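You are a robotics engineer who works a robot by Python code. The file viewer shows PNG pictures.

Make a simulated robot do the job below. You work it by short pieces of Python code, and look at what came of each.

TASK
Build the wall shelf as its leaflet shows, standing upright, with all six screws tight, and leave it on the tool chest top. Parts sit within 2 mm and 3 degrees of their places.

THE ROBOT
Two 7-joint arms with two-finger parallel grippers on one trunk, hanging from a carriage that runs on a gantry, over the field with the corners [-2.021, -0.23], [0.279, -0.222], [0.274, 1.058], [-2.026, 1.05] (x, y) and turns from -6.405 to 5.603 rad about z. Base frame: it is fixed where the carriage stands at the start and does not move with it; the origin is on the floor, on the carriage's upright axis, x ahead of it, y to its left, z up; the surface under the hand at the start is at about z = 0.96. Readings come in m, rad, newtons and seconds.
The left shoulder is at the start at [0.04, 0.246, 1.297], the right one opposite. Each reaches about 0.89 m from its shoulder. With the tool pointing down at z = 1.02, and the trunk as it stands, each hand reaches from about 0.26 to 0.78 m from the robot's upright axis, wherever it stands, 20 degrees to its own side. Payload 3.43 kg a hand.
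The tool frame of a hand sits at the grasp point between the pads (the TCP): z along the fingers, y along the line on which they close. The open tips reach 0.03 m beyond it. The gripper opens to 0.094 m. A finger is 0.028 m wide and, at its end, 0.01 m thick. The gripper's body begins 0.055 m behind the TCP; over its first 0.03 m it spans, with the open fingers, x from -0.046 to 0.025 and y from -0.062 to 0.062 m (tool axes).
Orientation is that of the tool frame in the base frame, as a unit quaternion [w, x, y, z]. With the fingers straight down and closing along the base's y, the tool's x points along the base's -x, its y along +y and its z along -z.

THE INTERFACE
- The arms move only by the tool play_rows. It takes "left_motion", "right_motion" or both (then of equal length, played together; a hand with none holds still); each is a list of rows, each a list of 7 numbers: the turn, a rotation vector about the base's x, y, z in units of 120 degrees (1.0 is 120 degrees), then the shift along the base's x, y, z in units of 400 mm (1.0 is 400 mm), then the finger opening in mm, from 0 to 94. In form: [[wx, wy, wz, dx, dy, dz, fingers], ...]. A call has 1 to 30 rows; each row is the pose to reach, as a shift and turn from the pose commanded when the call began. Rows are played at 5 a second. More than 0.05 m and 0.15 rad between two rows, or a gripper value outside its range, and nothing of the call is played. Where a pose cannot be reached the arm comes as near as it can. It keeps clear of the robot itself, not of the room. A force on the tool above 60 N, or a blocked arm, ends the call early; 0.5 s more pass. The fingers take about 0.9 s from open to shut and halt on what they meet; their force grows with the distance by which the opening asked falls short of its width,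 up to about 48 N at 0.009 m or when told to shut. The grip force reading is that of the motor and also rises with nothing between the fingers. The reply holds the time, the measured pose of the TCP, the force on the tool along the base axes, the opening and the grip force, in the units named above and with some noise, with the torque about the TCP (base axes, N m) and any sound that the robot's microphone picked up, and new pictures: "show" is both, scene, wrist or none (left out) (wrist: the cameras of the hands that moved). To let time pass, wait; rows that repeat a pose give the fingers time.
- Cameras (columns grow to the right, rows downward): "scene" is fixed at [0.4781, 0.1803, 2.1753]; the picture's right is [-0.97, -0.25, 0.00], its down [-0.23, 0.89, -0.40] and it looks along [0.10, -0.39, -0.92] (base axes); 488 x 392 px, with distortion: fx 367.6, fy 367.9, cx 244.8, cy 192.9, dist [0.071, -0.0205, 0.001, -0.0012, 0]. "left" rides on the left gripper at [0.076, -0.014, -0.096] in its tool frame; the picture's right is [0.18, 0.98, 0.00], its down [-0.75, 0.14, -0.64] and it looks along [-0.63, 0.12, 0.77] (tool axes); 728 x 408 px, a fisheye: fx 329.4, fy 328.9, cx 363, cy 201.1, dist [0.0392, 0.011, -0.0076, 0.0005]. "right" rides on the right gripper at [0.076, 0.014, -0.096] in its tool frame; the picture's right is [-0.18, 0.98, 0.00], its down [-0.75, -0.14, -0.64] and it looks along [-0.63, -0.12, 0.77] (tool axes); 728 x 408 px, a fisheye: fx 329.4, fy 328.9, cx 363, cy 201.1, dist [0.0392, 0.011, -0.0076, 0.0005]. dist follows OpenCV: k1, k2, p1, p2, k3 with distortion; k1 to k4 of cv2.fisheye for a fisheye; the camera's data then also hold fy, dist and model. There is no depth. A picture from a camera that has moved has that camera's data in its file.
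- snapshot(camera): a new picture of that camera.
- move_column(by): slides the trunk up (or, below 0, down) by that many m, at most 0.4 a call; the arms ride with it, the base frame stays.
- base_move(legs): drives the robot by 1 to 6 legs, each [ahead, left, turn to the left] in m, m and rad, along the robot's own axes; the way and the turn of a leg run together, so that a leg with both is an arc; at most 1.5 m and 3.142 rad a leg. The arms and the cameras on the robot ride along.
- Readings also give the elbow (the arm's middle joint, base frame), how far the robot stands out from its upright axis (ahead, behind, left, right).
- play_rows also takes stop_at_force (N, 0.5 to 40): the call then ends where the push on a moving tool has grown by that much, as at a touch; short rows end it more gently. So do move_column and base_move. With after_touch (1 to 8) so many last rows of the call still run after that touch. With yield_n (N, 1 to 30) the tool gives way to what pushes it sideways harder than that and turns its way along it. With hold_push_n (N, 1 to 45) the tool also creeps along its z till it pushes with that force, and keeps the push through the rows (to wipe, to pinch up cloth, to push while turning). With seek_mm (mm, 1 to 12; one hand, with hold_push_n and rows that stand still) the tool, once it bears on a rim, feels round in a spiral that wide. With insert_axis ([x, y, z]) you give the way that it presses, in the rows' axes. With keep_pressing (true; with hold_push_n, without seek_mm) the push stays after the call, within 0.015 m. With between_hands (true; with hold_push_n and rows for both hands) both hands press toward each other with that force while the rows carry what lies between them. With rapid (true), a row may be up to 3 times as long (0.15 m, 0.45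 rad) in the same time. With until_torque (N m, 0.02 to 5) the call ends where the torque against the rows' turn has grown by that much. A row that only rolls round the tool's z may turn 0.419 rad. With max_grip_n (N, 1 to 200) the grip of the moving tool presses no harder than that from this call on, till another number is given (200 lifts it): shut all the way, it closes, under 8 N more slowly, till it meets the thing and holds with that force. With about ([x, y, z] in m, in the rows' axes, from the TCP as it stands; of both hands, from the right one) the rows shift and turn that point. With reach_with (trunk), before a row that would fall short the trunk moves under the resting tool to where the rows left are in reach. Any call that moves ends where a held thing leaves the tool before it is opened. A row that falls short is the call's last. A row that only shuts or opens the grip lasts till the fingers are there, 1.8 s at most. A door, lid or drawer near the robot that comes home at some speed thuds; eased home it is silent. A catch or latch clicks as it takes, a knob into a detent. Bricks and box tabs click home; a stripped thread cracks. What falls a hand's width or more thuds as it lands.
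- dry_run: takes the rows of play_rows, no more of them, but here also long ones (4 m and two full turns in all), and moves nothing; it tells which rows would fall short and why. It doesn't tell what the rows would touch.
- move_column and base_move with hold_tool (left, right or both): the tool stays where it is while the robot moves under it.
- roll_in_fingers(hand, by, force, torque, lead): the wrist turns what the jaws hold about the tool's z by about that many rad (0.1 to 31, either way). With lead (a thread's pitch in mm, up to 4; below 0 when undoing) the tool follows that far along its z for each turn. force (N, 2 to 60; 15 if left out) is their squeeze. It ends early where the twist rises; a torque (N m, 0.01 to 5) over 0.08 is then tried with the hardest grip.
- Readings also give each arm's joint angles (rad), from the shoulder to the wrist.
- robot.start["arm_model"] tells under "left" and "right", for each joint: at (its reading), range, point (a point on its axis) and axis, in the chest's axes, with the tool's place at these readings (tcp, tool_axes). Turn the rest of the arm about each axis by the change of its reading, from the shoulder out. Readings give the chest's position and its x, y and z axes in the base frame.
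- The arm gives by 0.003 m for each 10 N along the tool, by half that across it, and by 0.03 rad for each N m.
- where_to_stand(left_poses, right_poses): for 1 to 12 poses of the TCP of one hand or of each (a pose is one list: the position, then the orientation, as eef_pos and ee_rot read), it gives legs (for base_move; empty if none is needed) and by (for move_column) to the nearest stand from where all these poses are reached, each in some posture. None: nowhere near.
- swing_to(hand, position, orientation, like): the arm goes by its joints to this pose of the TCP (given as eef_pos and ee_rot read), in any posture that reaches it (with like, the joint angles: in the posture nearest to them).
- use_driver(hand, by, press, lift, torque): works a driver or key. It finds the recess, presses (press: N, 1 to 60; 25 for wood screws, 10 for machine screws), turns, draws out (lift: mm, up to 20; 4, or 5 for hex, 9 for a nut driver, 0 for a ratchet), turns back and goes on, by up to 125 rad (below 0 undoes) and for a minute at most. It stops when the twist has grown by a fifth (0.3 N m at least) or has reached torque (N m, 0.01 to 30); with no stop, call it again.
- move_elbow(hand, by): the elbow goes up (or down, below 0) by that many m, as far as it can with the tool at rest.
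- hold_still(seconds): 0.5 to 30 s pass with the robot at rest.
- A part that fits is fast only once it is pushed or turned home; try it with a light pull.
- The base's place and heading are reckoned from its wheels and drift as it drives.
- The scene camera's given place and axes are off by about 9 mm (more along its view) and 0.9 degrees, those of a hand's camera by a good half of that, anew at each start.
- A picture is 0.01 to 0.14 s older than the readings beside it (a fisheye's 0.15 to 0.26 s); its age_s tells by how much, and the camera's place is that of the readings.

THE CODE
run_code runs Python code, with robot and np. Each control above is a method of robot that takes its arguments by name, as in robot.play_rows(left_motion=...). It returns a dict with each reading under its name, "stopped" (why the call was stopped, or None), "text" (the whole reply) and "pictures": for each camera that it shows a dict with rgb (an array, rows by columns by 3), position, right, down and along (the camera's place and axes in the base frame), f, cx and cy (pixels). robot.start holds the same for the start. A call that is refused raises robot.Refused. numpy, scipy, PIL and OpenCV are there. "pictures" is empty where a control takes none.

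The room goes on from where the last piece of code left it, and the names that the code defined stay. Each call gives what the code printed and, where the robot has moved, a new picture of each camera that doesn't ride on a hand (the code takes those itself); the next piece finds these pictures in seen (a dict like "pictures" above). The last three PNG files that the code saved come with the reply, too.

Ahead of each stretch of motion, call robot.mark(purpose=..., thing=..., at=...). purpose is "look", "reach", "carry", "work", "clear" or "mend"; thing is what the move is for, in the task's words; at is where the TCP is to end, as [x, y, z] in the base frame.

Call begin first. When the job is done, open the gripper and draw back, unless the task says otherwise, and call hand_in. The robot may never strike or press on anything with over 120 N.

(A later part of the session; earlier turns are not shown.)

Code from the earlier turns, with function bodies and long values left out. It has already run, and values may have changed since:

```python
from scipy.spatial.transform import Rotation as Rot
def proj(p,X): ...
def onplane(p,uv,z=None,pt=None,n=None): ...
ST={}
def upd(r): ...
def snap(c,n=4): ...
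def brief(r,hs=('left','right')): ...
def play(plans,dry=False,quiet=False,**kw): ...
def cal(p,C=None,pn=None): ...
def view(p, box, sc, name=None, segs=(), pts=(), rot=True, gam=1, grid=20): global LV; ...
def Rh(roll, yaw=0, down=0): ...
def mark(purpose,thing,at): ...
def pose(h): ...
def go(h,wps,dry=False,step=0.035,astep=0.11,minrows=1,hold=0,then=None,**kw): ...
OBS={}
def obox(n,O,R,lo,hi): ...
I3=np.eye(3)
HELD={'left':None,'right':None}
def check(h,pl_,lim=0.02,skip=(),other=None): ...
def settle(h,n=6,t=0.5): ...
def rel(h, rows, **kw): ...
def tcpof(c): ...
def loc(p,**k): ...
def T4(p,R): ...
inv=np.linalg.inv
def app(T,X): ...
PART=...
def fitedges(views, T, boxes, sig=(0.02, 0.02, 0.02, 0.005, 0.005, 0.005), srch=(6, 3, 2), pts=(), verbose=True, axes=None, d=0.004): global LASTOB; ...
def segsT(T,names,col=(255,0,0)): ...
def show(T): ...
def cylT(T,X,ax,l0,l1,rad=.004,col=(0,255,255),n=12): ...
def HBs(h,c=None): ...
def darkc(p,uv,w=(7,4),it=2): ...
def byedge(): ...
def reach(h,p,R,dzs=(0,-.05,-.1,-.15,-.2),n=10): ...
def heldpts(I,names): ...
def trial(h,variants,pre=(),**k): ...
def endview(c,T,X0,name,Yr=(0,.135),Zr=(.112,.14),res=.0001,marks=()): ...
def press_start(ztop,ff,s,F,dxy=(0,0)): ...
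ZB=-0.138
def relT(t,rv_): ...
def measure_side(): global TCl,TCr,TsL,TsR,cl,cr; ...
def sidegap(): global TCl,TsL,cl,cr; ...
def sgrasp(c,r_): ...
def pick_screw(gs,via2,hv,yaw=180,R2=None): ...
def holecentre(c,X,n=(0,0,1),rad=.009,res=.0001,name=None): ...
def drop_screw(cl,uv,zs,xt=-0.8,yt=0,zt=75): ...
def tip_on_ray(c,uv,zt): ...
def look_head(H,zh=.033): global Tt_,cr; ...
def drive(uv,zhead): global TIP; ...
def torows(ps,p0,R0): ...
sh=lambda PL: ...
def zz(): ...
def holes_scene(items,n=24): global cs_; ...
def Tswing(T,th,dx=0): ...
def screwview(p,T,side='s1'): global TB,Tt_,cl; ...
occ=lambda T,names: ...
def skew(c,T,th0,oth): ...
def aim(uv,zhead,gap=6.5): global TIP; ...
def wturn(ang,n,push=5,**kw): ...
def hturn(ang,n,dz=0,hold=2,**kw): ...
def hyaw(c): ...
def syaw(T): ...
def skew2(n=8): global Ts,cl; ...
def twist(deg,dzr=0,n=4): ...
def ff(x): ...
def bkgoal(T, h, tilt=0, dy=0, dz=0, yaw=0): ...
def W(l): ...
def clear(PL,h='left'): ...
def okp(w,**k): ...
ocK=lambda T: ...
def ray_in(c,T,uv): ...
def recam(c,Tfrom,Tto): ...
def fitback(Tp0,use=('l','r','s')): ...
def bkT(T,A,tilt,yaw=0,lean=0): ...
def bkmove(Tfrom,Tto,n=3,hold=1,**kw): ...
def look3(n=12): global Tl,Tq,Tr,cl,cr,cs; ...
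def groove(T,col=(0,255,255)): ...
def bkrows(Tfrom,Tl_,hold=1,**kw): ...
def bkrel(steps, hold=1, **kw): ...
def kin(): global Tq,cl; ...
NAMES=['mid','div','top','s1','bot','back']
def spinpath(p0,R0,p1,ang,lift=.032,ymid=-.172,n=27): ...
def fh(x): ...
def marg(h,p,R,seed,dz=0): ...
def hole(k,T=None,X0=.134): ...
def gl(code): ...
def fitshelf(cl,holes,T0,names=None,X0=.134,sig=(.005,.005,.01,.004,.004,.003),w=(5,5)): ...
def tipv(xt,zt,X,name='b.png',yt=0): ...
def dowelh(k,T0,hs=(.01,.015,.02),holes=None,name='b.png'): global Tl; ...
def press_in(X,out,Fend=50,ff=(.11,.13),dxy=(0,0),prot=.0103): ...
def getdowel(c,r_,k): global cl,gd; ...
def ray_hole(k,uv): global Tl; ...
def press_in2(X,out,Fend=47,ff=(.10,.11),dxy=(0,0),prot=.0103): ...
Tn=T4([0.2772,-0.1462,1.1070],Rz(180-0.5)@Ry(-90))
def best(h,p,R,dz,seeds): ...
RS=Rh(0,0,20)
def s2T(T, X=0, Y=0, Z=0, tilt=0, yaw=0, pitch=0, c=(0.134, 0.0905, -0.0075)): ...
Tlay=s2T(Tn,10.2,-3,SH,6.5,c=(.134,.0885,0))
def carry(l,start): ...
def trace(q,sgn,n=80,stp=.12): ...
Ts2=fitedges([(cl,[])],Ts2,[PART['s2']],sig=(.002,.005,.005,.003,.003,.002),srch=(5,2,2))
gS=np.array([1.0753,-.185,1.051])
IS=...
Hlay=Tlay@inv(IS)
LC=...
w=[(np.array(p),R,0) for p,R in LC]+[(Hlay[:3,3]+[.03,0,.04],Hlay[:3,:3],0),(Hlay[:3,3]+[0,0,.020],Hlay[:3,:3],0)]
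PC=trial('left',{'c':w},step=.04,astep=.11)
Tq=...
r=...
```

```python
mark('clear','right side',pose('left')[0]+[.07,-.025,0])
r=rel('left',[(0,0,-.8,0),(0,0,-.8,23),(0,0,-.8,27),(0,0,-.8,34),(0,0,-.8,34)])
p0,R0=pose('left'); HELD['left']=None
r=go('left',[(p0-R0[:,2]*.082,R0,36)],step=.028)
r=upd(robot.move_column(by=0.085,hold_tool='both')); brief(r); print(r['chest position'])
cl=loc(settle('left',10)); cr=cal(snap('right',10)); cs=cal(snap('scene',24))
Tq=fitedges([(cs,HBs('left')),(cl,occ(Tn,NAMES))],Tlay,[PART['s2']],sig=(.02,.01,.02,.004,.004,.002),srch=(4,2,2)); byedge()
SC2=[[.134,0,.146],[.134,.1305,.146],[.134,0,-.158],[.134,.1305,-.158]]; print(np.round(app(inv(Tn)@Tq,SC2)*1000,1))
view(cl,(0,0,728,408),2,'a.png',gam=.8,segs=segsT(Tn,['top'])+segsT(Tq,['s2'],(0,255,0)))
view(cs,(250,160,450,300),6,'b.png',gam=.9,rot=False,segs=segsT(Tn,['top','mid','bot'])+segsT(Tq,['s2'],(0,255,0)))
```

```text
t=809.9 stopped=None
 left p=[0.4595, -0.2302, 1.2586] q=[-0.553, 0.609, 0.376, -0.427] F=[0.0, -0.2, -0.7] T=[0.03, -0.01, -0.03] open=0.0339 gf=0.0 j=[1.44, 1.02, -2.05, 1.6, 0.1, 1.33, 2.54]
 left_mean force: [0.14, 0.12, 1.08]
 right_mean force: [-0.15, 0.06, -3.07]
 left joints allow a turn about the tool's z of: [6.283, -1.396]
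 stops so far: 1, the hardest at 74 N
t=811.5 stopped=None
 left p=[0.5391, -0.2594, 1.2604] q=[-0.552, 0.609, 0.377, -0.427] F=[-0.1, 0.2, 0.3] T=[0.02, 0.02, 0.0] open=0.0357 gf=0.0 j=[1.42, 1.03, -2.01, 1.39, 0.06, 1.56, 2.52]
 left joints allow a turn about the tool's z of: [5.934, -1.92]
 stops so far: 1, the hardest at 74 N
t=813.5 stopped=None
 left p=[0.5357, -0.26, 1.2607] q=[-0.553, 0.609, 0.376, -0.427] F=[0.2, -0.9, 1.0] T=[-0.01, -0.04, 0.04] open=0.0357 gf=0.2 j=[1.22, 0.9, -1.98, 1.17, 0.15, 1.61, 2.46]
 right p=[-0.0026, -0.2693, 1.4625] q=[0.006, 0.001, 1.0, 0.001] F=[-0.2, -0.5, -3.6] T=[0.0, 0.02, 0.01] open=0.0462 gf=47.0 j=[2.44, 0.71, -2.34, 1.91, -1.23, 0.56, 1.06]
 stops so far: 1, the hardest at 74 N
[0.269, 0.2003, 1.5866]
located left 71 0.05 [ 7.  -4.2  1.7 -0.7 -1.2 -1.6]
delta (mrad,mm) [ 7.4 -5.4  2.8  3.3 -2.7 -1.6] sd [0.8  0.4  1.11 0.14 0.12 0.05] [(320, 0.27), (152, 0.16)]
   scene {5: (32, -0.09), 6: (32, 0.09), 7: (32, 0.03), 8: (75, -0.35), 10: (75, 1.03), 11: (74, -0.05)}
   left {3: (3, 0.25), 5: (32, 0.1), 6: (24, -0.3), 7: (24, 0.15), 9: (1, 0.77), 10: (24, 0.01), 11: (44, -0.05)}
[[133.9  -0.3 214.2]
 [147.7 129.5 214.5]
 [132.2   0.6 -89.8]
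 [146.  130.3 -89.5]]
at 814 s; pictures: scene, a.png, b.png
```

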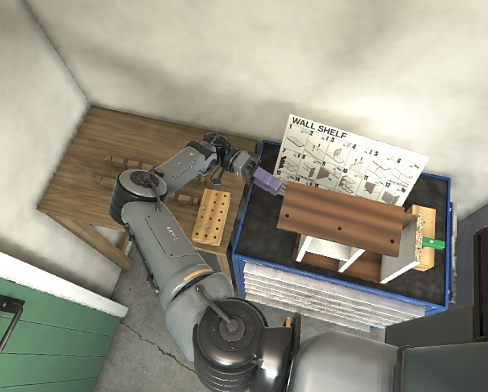

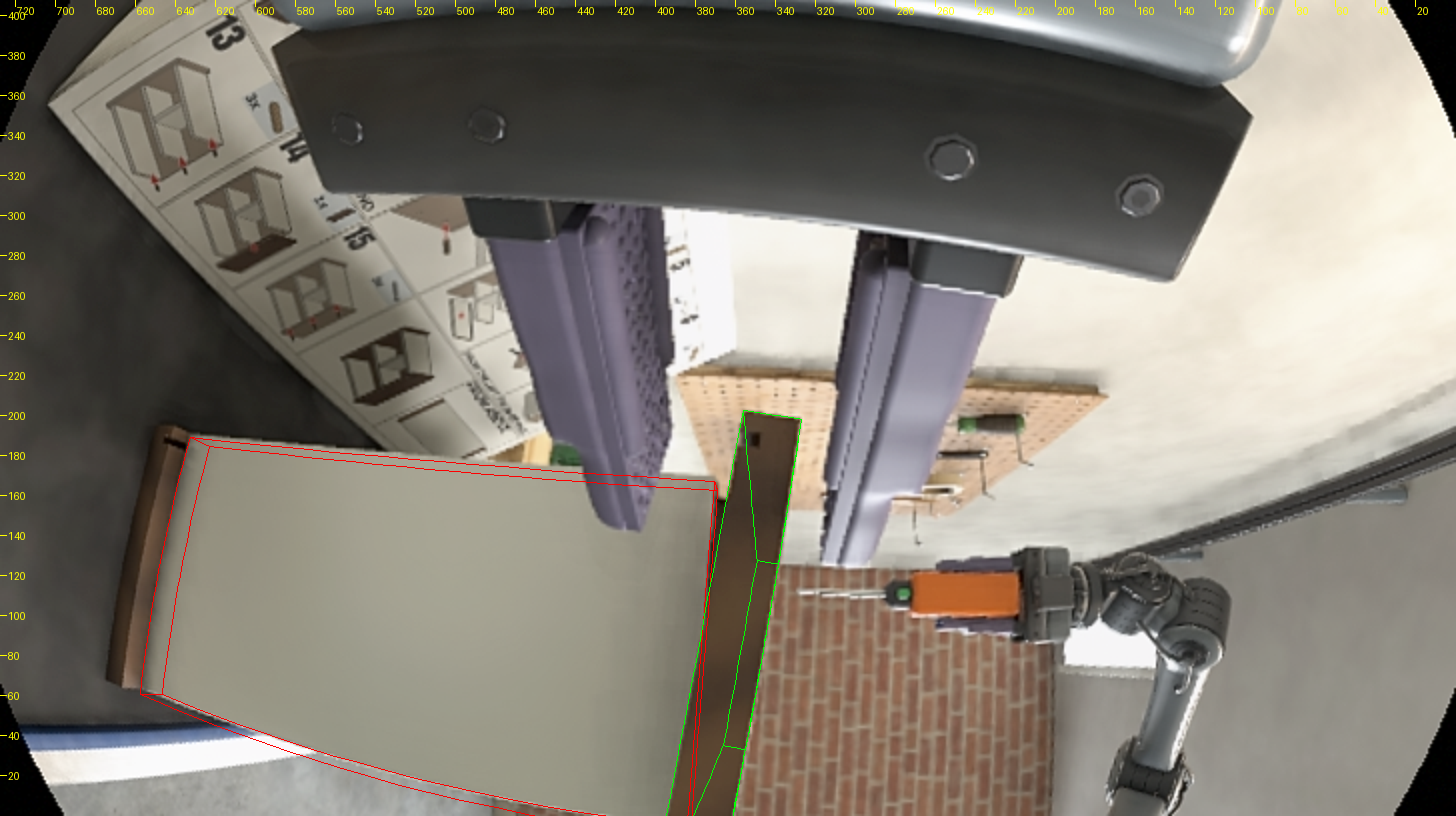

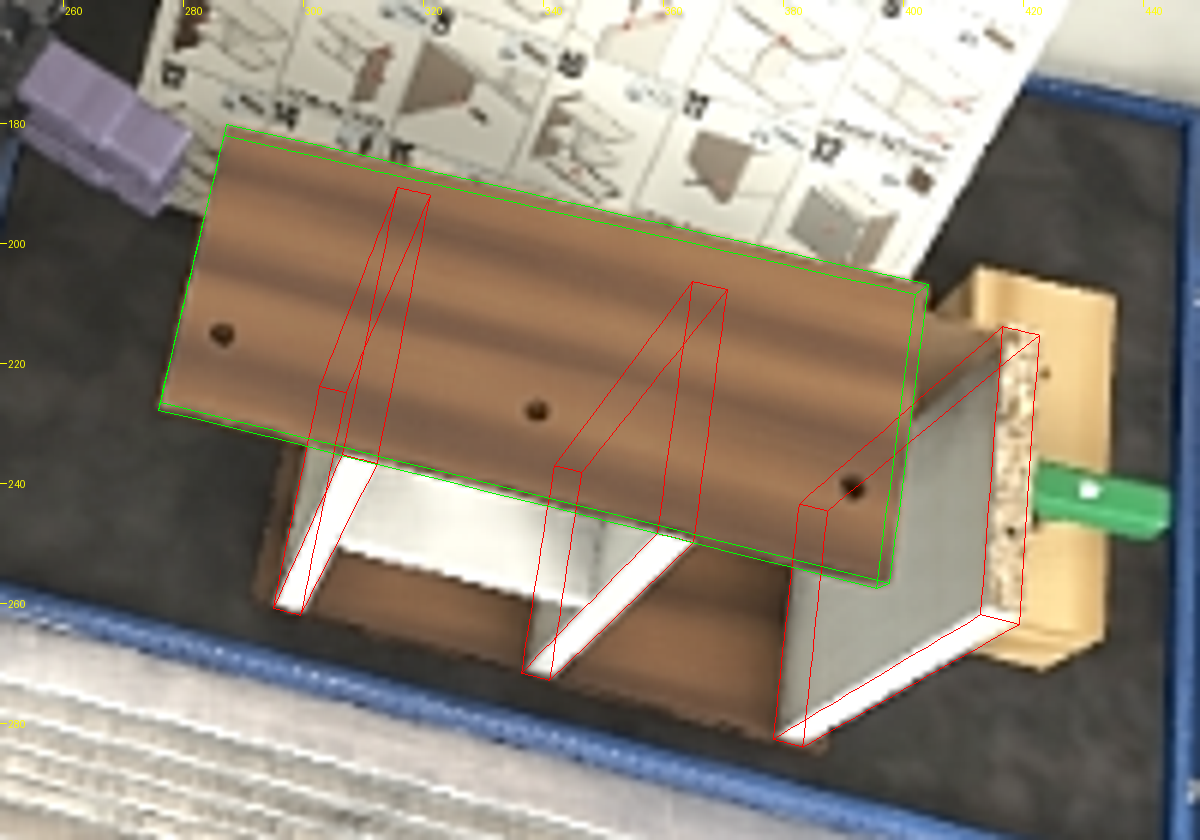

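```python
obox('A_s2',Tq[:3,3],Tq[:3,:3],*PART['s2'])
ZF=.025; YF=.040
Rloc=np.array([[0,-1,0],[0,0,1],[-1,0,0.]]); print(np.round(Tn[:3,:3]@Rloc-Rh(90),2).max())   # hand axes in the side's frame
Hs2=Tq@T4([.1415,YF,ZF],Rloc); gF,RF=Hs2[:3,3]+[0,0,.002],Hs2[:3,:3]; preF=gF-RF[:,2]*.092; print(gF,preF)
V={'a':[(np.array([.555,-.19,1.26]),Rh(90,-85,0),36),(np.array([.52,-.105,1.25]),Rh(90,-50,0),38),(np.array([.44,-.085,1.246]),Rh(90,-18,-3),40),(preF,RF,40)],
   'b':[(np.array([.55,-.19,1.26]),Rh(90,-95,0),36),(np.array([.51,-.105,1.25]),Rh(90,-70,0),38),(np.array([.42,-.09,1.246]),Rh(90,-35,-3),40),(preF,RF,40)]}
PL=trial('left',V,step=.035,astep=.13)
```

```text
0.01
[ 0.3701 -0.1861  1.2539] [ 0.3707 -0.0946  1.2442]
a dry(16 rows): every row is in reach
rows 16 close: {('tip', 'A_s2'): (0.014, 6)}
at 814 s; pictures: scene
```

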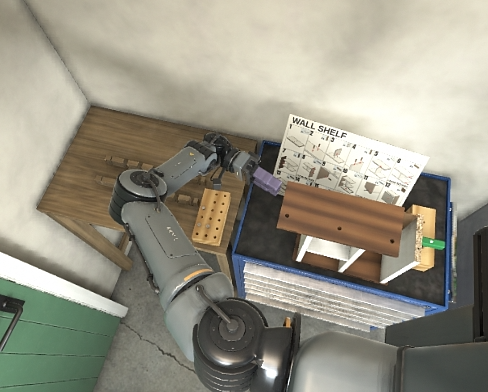

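```python
V={'a':[(np.array([.56,-.19,1.26]),Rh(90,-85,0),36),(np.array([.53,-.098,1.25]),Rh(90,-52,0),38),(np.array([.44,-.082,1.246]),Rh(90,-20,-3),40),(preF,RF,40)]}
PL=trial('left',V,step=.035,astep=.13)
if PL:
    mark('reach','right side',gF)
    r=play({'left':PL})
    cl=cal(settle('left',10)); cr=cal(snap('right',10)); cs=cal(snap('scene',24))
    view(cl,(0,0,728,408),2,'a.png',gam=.8,segs=segsT(Tn,['top','mid','div'])+segsT(Tq,['s2'],(0,255,0)))
```

```text
a dry(16 rows): every row is in reach
rows 16 close: {}
t=817.7 stopped=None
 left p=[0.3682, -0.095, 1.2461] q=[0.001, -0.003, -0.669, 0.744] F=[1.3, -0.7, 0.0] T=[0.02, -0.04, 0.0] open=0.0398 gf=0.1 j=[-0.13, 0.5, -1.46, 2.03, 1.46, 0.19, 1.61]
 left joints allow a turn about the tool's z of: [4.538, -1.396]
 stops so far: 1, the hardest at 74 N
at 818 s; pictures: scene, a.png
```

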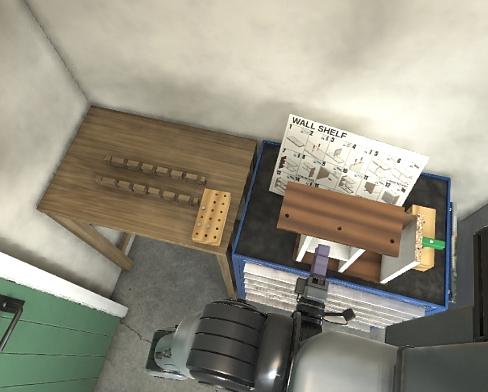

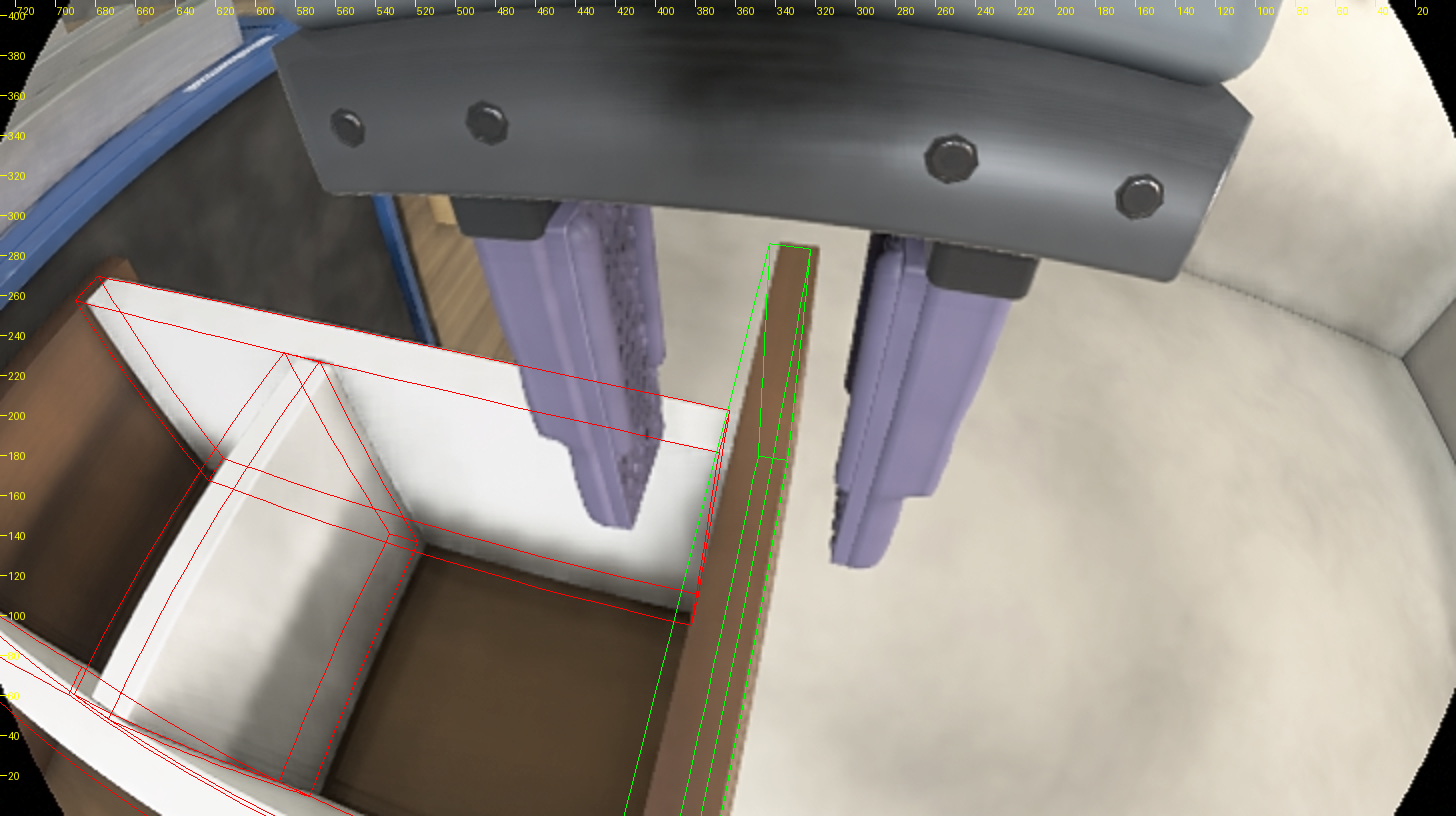

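```python
up3=T4([0,0,.003],I3); TnM=Tn.copy(); TqM=Tq.copy()
Tl=fitedges([(cl,occ(up3@Tq,['s2']))],up3@Tn,[PART[n] for n in NAMES],sig=(.008,.008,.008,.003,.003,.003),srch=(4,2,2)); byedge(); show(Tl)
Tq0=T4([0,0,.0008],I3)@Tl@inv(Tn)@Tq
Tq1=fitedges([(cl,[])],Tq0,[PART['s2']],sig=(.003,.005,.005,.002,.001,.002),srch=(3,2,2)); byedge()
print(np.round(app(inv(Tl)@Tq1,SC2)*1000,1))
Hs2=Tq1@T4([.1415,YF,ZF],Rloc); print(Hs2[:3,3],Rot.from_matrix(Hs2[:3,:3]@pose('left')[1].T).as_rotvec(degrees=True))
view(cl,(0,0,728,408),2,'a.png',gam=.8,segs=segsT(Tl,['top','mid','div'])+segsT(Tq1,['s2'],(0,255,0)))
# scene: shelf and side each in that picture
TsS=fitedges([(cs,HBs('left')+occ(TqM,['s2']))],TnM,[PART[n] for n in NAMES],sig=(.002,.002,.01,.003,.003,.0005),srch=(2,2)); show(TsS)
def side_holes(Tq_,Tsh):
    for z_ in (.126,-.0075,ZB):
        X_=app(Tq_,[.149,.035,z_])[0]; u_=darkc(cs,proj(cs,X_)[0],w=(4,4),it=2); u_=darkc(cs,u_,w=(3,3),it=3); P_=onplane(cs,u_[None],z=X_[2])
        print('  hole',np.round(app(inv(Tsh),P_)[0]*1000,1),'model',np.round(app(inv(Tsh),X_)[0]*1000,1))
side_holes(TsS@inv(Tl)@Tq1,TsS)
```

```text
delta (mrad,mm) [ 2.6 -4.9  3.5  1.6 -2.5  0.3] sd [0.92 0.68 0.93 0.05 0.13 0.15] [(343, 0.34)]
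   left {0: (2, 0.77), 1: (19, -0.28), 3: (6, -0.21), 6: (7, -0.44), 12: (3, -0.43), 13: (3, -0.8), 14: (1, -0.59), 16: (1, 0.46), 17: (28, -0.03), 19: (28, -0.2), 20: (29, -0.22), 22: (29, -0.15), 23: (29, 0.89), 24: (37, 1.16), 25: (50, 0.21), 28: (30, 0.36), 32: (3, -0.52), 37: (3, -0.71), 43: (4, -0.42), 44: (13, -0.61), 46: (18, -0.17)}
[ 0.2785 -0.1487  1.1105] rotvec deg [126.89  -0.5  127.52]
delta (mrad,mm) [  9.6   7.3 -54.  -39.5  21.4  -1.1] sd [ 0.84  0.74 10.54  3.93  0.83  0.08] [(141, 0.22)]
   left {6: (1, -0.15), 7: (32, 0.19), 8: (38, 0.0), 10: (38, -0.07), 11: (32, 0.09)}
[[ 133.1  -13.3  177.7]
 [ 145.8  116.5  171.1]
 [ 133.7  -28.8 -125.9]
 [ 146.4  100.9 -132.5]]
[ 0.3326 -0.1689  1.2554] [ 0.716 -0.049 -2.908]
delta (mrad,mm) [-0.2 -0.4  2.4 -0.9 -2.4  1.6] sd [1.3  1.38 1.83 0.33 0.39 1.16] [(426, 0.26)]
[ 0.2762 -0.1486  1.1086] rotvec deg [127.07  -0.39 127.12]
  hole [151.5  16.9 156. ] model [151.5  19.1 156.1]
  hole [151.8  -4.6  29.9] model [151.8  12.2  22.7]
  hole [ 152.    16.8 -122.7] model [ 152.     5.5 -107.6]
at 818 s; pictures: a.png
```

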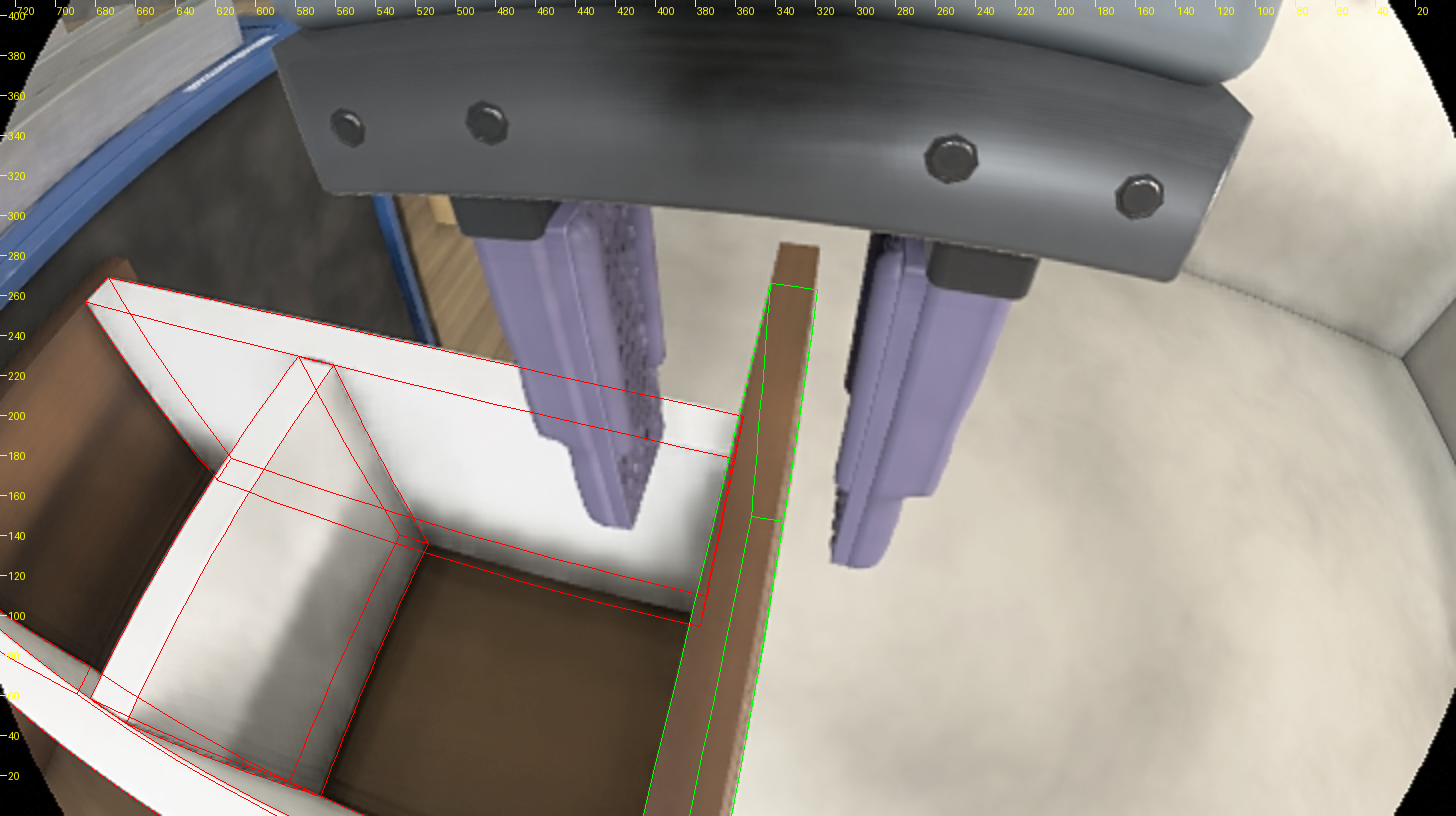

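```python
side_holes(TqM,TsS)
cp_=[(cl,[.134,0,.146],np.array([337.0,285.6])),(cl,[.149,0,.146],np.array([317.6,284.0]))]
Tq1=fitedges([(cl,[])],T4([0,0,-.0005],I3)@Tq0,[PART['s2']],sig=(.001,.005,.003,.002,.001,.002),srch=(3,2,2),pts=cp_); byedge()
print(np.round(app(inv(Tl)@Tq1,SC2)*1000,1)); side_holes(TsS@inv(Tl)@Tq1,TsS)
Hs2=Tq1@T4([.1415,YF,ZF],Rloc); print(Hs2[:3,3],Rot.from_matrix(Hs2[:3,:3]@pose('left')[1].T).as_rotvec(degrees=True))
view(cl,(290,0,450,310),3,'a.png',gam=.8,segs=segsT(Tl,['top'])+segsT(Tq1,['s2'],(0,255,0)))
```

```text
hole [150.7  31.7 196. ] model [150.7  31.1 195.2]
  hole [150.   31.1  60. ] model [150.   31.1  61.7]
  hole [149.4  31.7 -70. ] model [149.4  31.2 -68.8]
delta (mrad,mm) [-3.5  6.3 -1.3  2.3  1.9 -0.2] sd [0.66 0.48 3.16 0.84 0.58 0.06] [(166, 0.13)]
pts [[0.4, 0.9], [-0.4, -0.1]]
   left {6: (1, -0.27), 7: (32, -0.19), 8: (47, 0.01), 10: (44, -0.03), 11: (42, -0.06)}
[[132.8  -2.  216.5]
 [147.  127.8 216.7]
 [133.1  -1.5 -87.5]
 [147.3 128.2 -87.3]]
  hole [151.5  31.4 196. ] model [151.5  31.2 196.5]
  hole [151.6  30.4  60.2] model [151.6  31.4  63. ]
  hole [151.8  30.8 -69.3] model [151.8  31.6 -67.5]
[ 0.3732 -0.1867  1.2556] [-0.0177 -0.0975  0.1123]
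at 818 s; pictures: a.png
```

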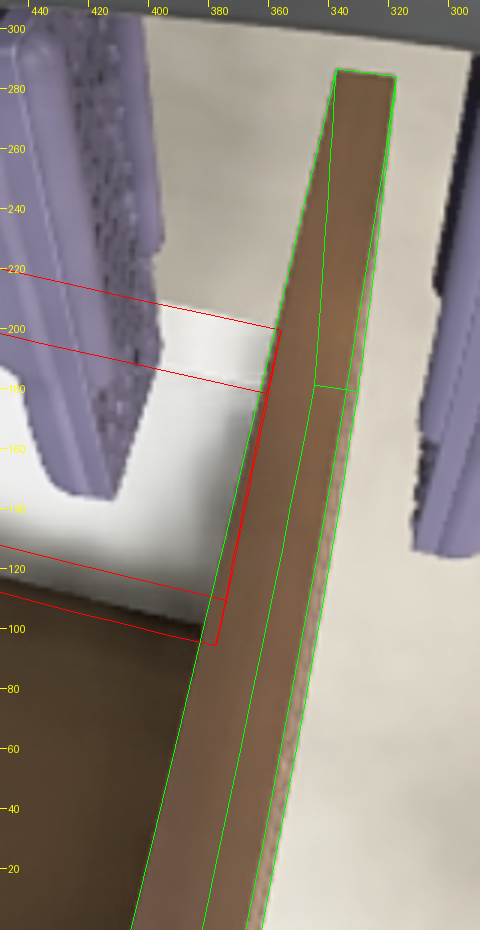

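```python
gF=np.array([0.3725,-0.1867,1.2554]); RF=Hs2[:3,:3]
r=go('left',[(gF-RF[:,2]*.05,RF,38),(gF,RF,32)],step=.022,hold=1,then=0)
if not r['stopped'] and .017<r['left_opening']<.022:
    Tq=T4(Tl[:3,:3]@np.array([.0005,0,-.0015]),I3)@Tq1; Hn=T4(*pose('left')); IS=inv(Hn)@Tq; print(np.round(app(inv(IS),[0,0,0])*1000,1))
    Ld=[s2T(Tl,12,-1.3,69,5.2),s2T(Tl,15,-1,68,3),s2T(Tl,17,-.5,58,.8),s2T(Tl,17.5,0,38,0),s2T(Tl,17.5,0,17,0),s2T(Tl,16,0,4,0),s2T(Tl,14.5,0,0,0)]
    PLs=[((T_@inv(IS))[:3,3],(T_@inv(IS))[:3,:3],0) for T_ in Ld]
    HELD['left']=heldpts(IS,['s2']); OBS.pop('A_s2',None); check('left',PLs,lim=.012)
    d=play({'left':PLs},dry=True)
    if 'short' not in d['text']:
        mark('carry','right side',PLs[-1][0]-[0,0,.0145])
        r=play({'left':PLs})
        cl=cal(settle('left',10)); cr=cal(snap('right',12)); cs=cal(snap('scene',30)); Tq=T4(*tcpof(cl))@IS
        view(cl,(0,0,728,408),2,'a.png',gam=.8,segs=segsT(Tl,['top','mid','div'])+segsT(Tq,['s2'],(0,255,0)))
        view(cr,(420,100,520,220),8,'b.png',gam=.9,segs=segsT(TnM,['bot'])+segsT(TnM@inv(Tl)@Tq,['s2'],(0,255,0)),grid=10)
        side_holes(TsS@inv(Tl)@Tq,TsS)
```

```text
t=820.8 stopped=None
 left p=[0.3721, -0.1898, 1.2566] q=[0.001, -0.001, -0.668, 0.744] F=[-0.3, 0.9, 3.7] T=[0.14, 0.05, -0.01] open=0.0191 gf=48.3 j=[-0.14, 0.43, -1.13, 2.0, 1.16, 0.06, 1.61]
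 left_mean force: [0.08, 0.22, 0.55]
 right_mean force: [0.12, -0.06, -3.18]
 left joints allow a turn about the tool's z of: [4.538, -1.396]
 stops so far: 1, the hardest at 74 N
[[141.6  40.6  26.2]]
rows 7 close: {('tip', 'top'): (0.0087, 0), ('fing', 'top'): (0.003, 0), ('body', 'top'): (0.0081, 0), ('held', 'mid'): (0.0073, 0), ('held', 'top'): (0.0079, 0), ('fing', 'mid'): (0.0069, 6), ('body', 'mid'): (0.0115, 6)}
dry(7 rows): every row is in reach
t=822.6 stopped=None
 left p=[0.302, -0.1903, 1.2661] q=[-0.001, 0.006, 0.708, -0.707] F=[0.9, -1.0, -3.7] T=[0.12, -0.1, 0.02] open=0.019 gf=48.6 j=[-0.11, 0.24, -1.17, 1.98, 1.17, -0.05, 1.42]
 left joints allow a turn about the tool's z of: [4.363, -1.745]
 stops so far: 1, the hardest at 74 N
  hole [163.5  34.7 126.1] model [163.5  35.8 124.7]
  hole [162.8  33.3  -8.6] model [162.8  34.9  -8.8]
  hole [ 162.1   31.8 -138.2] model [ 162.1   34.1 -139.3]
at 823 s; pictures: scene, a.png, b.png
```

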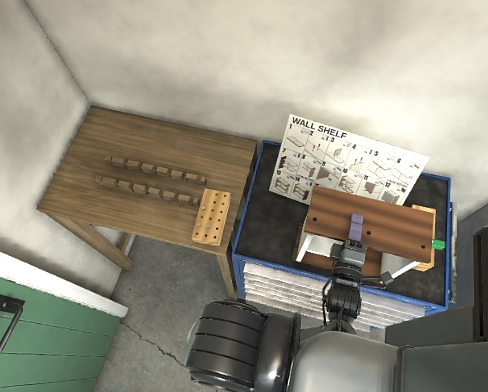

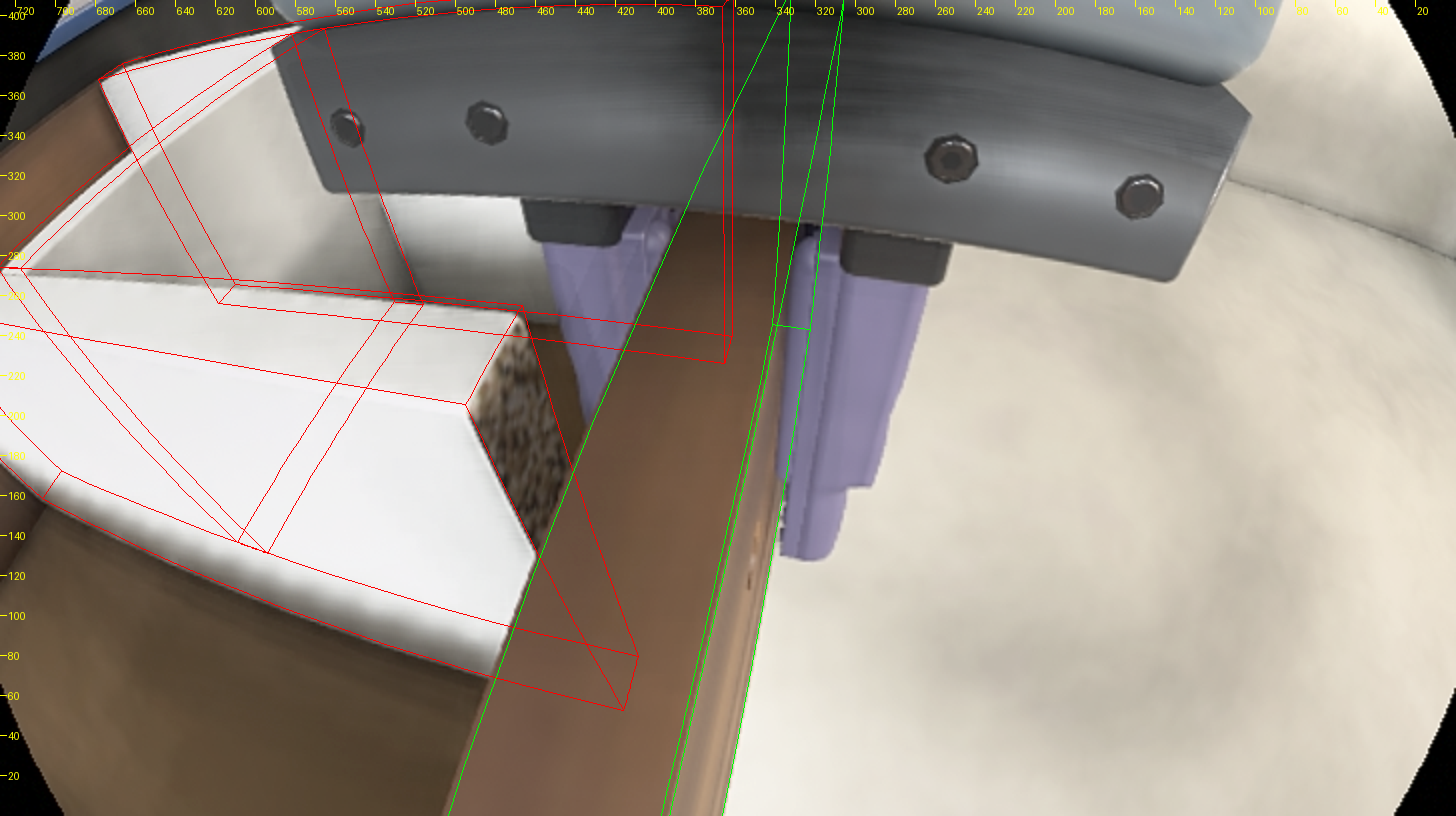

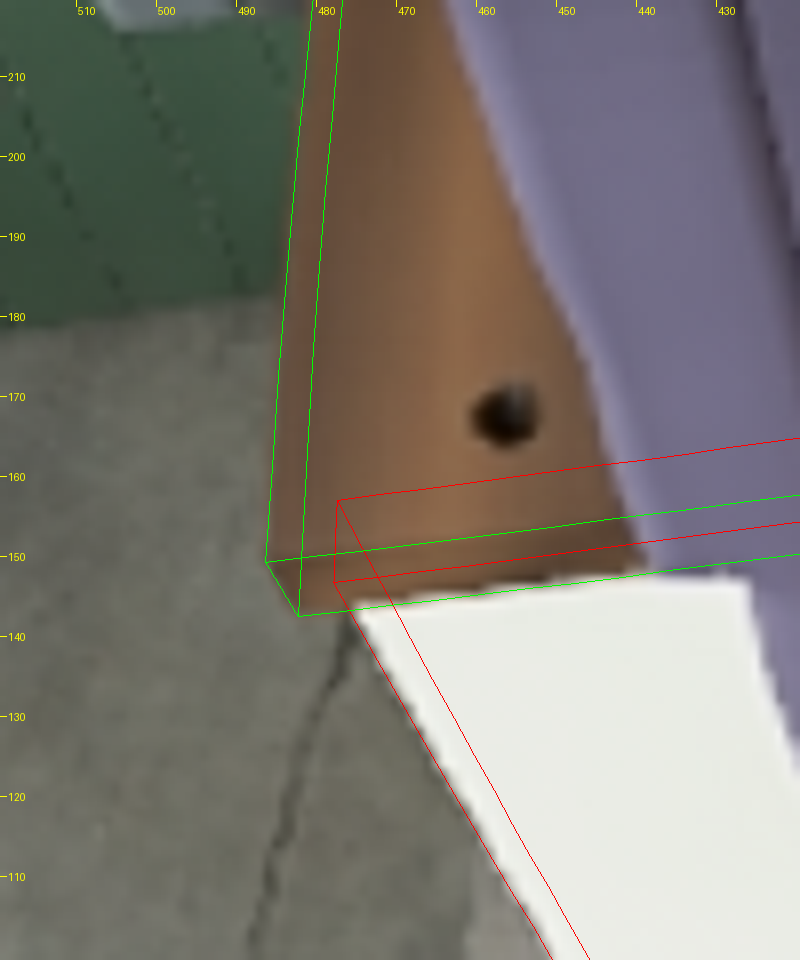

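```python
HS2={'top':[.149,.035,.1268],'mid':[.149,.035,-.0078],'bot':[.149,.035,-.1375]}
def side_state():
    global Tl,TrS,TsS,Tq1
    Tl=fitedges([(cl,occ(Tq,['s2']))],Tl,[PART[n] for n in NAMES],sig=(.003,.003,.003,.002,.002,.002),srch=(3,2,2),verbose=False)
    Tm=fitedges([(cl,occ(Tq,['s2'])+occ(Tl,['top','div','back']))],Tl,[PART['mid']],sig=(.002,.002,.002,.002,.002,.002),srch=(3,2,2),verbose=False)
    Tq1=fitedges([(cl,[])],Tq,[PART['s2']],sig=(.002,.003,.003,.0005,.001,.001),srch=(3,2,2),verbose=False)
    for nm,T_ in (('all',Tl),('mid',Tm)): print('left',nm,'dowel holes at',np.round(app(inv(T_)@Tq1,[[.134,.0905,z] for z in (.126,-.0075,ZB)])*1000,1).tolist(),'front',np.round(app(inv(T_)@Tq1,[.134,0,-.0075])*1000,1))
    u_=proj(cl,app(Tq1,HS2['mid']))[0]; view(cl,(u_[0]-20,u_[1]-30,u_[0]+20,u_[1]+30),12,'a.png',gam=1,segs=cylT(Tq1,HS2['mid'],0,0,0,rad=.0053)[:12],grid=10)
    D_=inv(Tl)@Tq1
    TrS=fitedges([(cr,occ(TsS@D_,['s2']))],TsS,[PART[n] for n in NAMES],sig=(.001,.001,.002,.003,.003,.001),srch=(3,2,2),verbose=False)
    u_=darkc(cr,proj(cr,app(TrS@D_,HS2['bot']))[0],w=(7,7),it=4); P_=onplane(cr,u_[None],z=app(TrS@D_,HS2['bot'])[0][2]); print('right: bottom screw hole',np.round(u_,1),np.round(app(inv(TrS),P_)[0]*1000,1))
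    Tqr=fitedges([(cr,[])],TrS@D_,[PART['s2']],sig=(.002,.002,.01,.003,.003,.0003),srch=(3,2,2),verbose=False); print('right edges',np.round(app(inv(TrS)@Tqr,[[.134,.0905,ZB],[.134,0,-.158]])*1000,1).tolist())
    view(cr,(420,60,520,220),6,'b.png',gam=.9,segs=segsT(TrS,['bot','s1'])+segsT(Tqr,['s2'],(0,255,0)),grid=10)
    TsS=fitedges([(cs,HBs('left')+occ(TsS@D_,['s2']))],TsS,[PART[n] for n in NAMES],sig=(.001,.001,.005,.002,.002,.0003),srch=(2,2),verbose=False); side_holes(TsS@D_,TsS)
    view(cs,(280,170,450,300),7,'c.png',gam=.9,rot=False,segs=segsT(TsS,['top','mid','bot','s1'])+segsT(TsS@D_,['s2'],(0,255,0)))
side_state()
```

```text
left all dowel holes at [[148.7, 89.0, 124.7], [147.9, 88.2, -8.8], [147.1, 87.5, -139.3]] front [[147.9  -2.3  -8.3]]
left mid dowel holes at [[148.9, 89.1, 124.5], [147.9, 88.3, -9.0], [147.0, 87.5, -139.5]] front [[148.1  -2.2  -8.4]]
right: bottom screw hole [456.4 167. ] [ 162.1   31.5 -137. ]
right edges [[147.0, 87.2, -135.8], [147.0, -3.4, -155.5]]
  hole [163.7  34.5 125.9] model [163.7  33.5 124.9]
  hole [162.9  33.2  -8.9] model [162.9  32.7  -8.6]
  hole [ 162.1   31.9 -138.5] model [ 162.1   32.  -139.1]
at 823 s; pictures: a.png, b.png, c.png
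```

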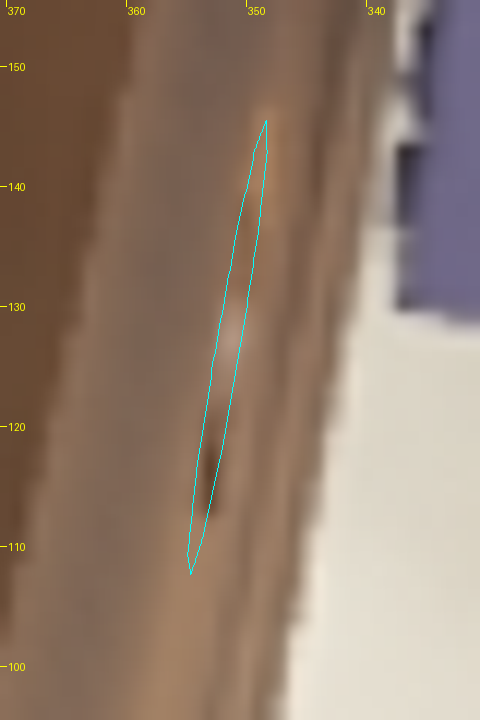

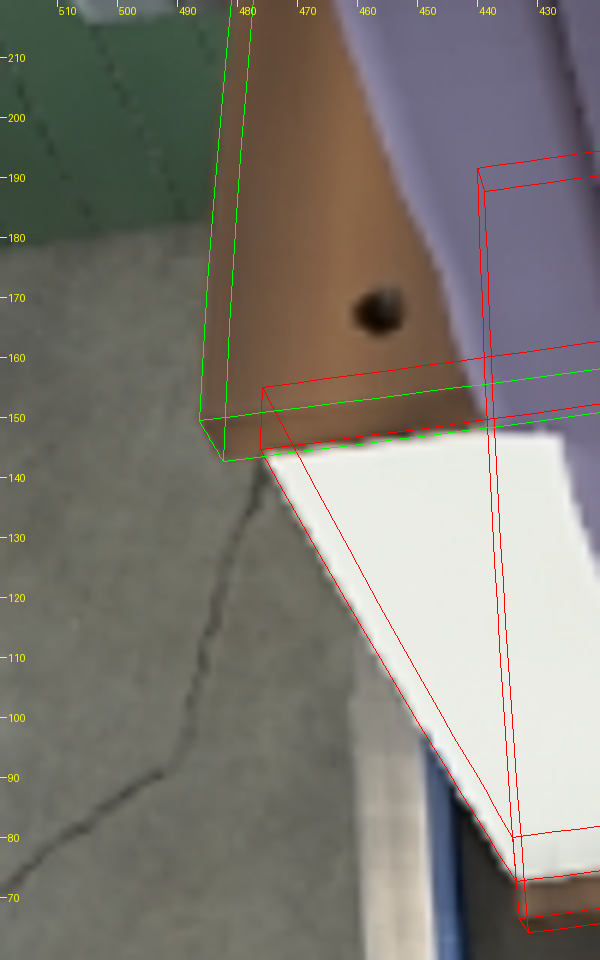

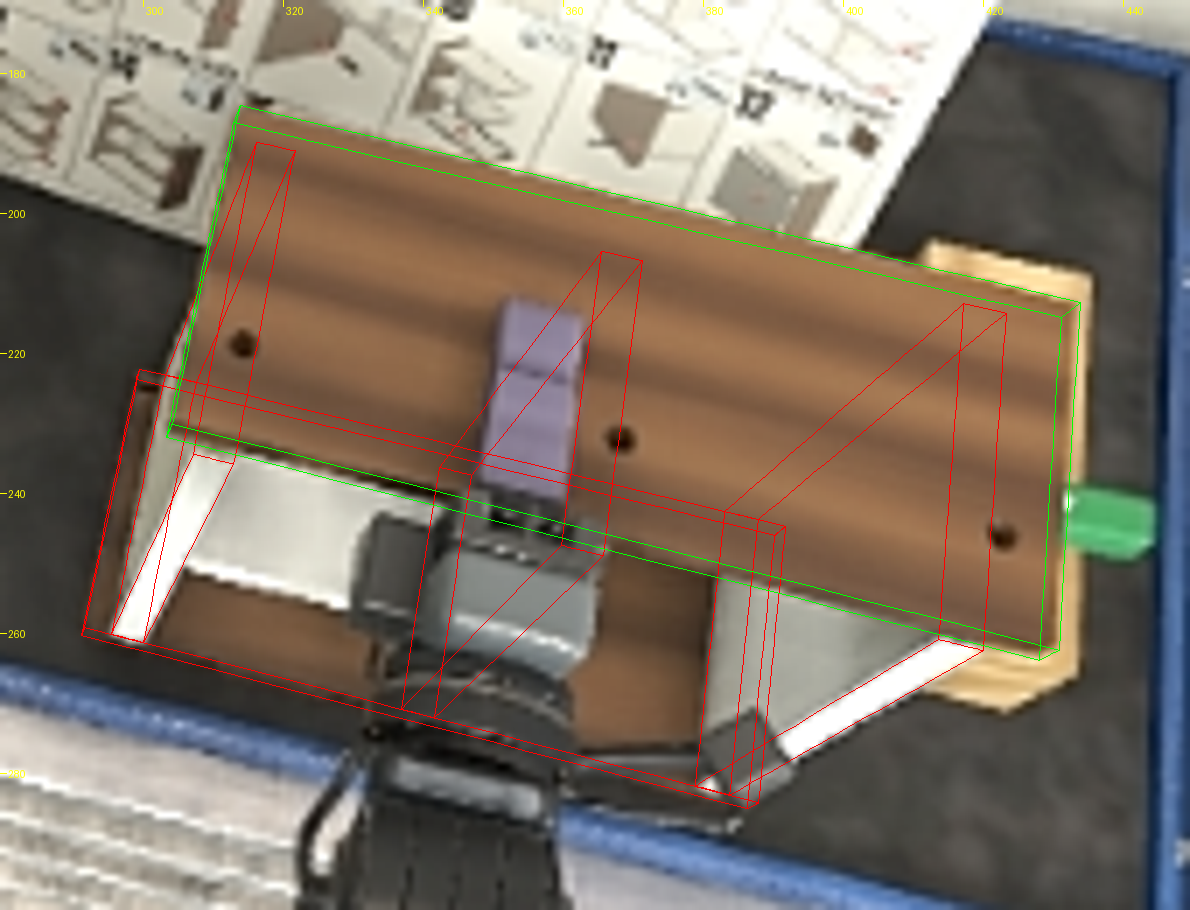

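```python
Tfrom=s2T(Tl,13.9,-2.1,-.4,0,-.54,.35); print(np.round(app(inv(Tl)@Tfrom,[[.134,.0905,z] for z in (.126,-.0075,ZB)])*1000,1).tolist())
IS=inv(T4(*tcpof(cl)))@Tfrom
mark('work','right side',pose('left')[0]-[0,0,.008])
r=bkrows(Tfrom,[s2T(Tl,13,-.5,-.1,0,-.1,.1),s2T(Tl,12.3,0,0),s2T(Tl,11.6,0,0)]+[s2T(Tl,x,0,0) for x in (10.5,9.4,8.3,7.2,6,4.8,3.6)],hold=2,stop_at_force=12)
def relook():
    global cl,cr,cs,Tq
    cl=cal(settle('left',10)); print(ST['left_mean force'],ST['left_ft_torque']); cr=cal(snap('right',12)); cs=cal(snap('scene',30)); Tq=T4(*tcpof(cl))@IS; side_state()
relook()
```

```text
[[148.7, 89.7, 125.6], [147.9, 88.4, -7.9], [147.1, 87.2, -138.4]]
t=825.7 stopped=None
 left p=[0.302, -0.192, 1.2581] q=[-0.001, -0.001, -0.705, 0.709] F=[0.2, 0.8, 2.5] T=[-0.13, -0.2, -0.04] open=0.019 gf=48.0 j=[-0.12, 0.23, -1.16, 1.95, 1.17, -0.03, 1.45]
 left_mean force: [0.51, 0.5, 3.14]
 right_mean force: [-0.24, 0.1, -2.97]
 left joints allow a turn about the tool's z of: [4.538, -1.745]
 stops so far: 1, the hardest at 74 N
[0.13, 0.93, 2.89] [-0.11, -0.2, 0.04]
left all dowel holes at [[140.4, 90.4, 126.3], [140.0, 90.2, -7.2], [139.7, 89.9, -137.7]] front [[139.3  -0.3  -7. ]]
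left mid dowel holes at [[140.5, 91.3, 126.3], [139.9, 90.6, -7.2], [139.4, 89.9, -137.7]] front [[139.3   0.1  -6.7]]
right: bottom screw hole [452.6 163.8] [ 154.2   34.6 -137.2]
right edges [[139.7, 90.3, -136.1], [138.8, -0.2, -156.2]]
  hole [155.   34.3 125.9] model [155.   34.8 126.3]
  hole [154.6  34.8  -8.7] model [154.6  34.5  -7.2]
  hole [ 154.2   34.9 -138.6] model [ 154.2   34.3 -137.6]
at 826 s; pictures: scene, a.png, b.png, c.png
```

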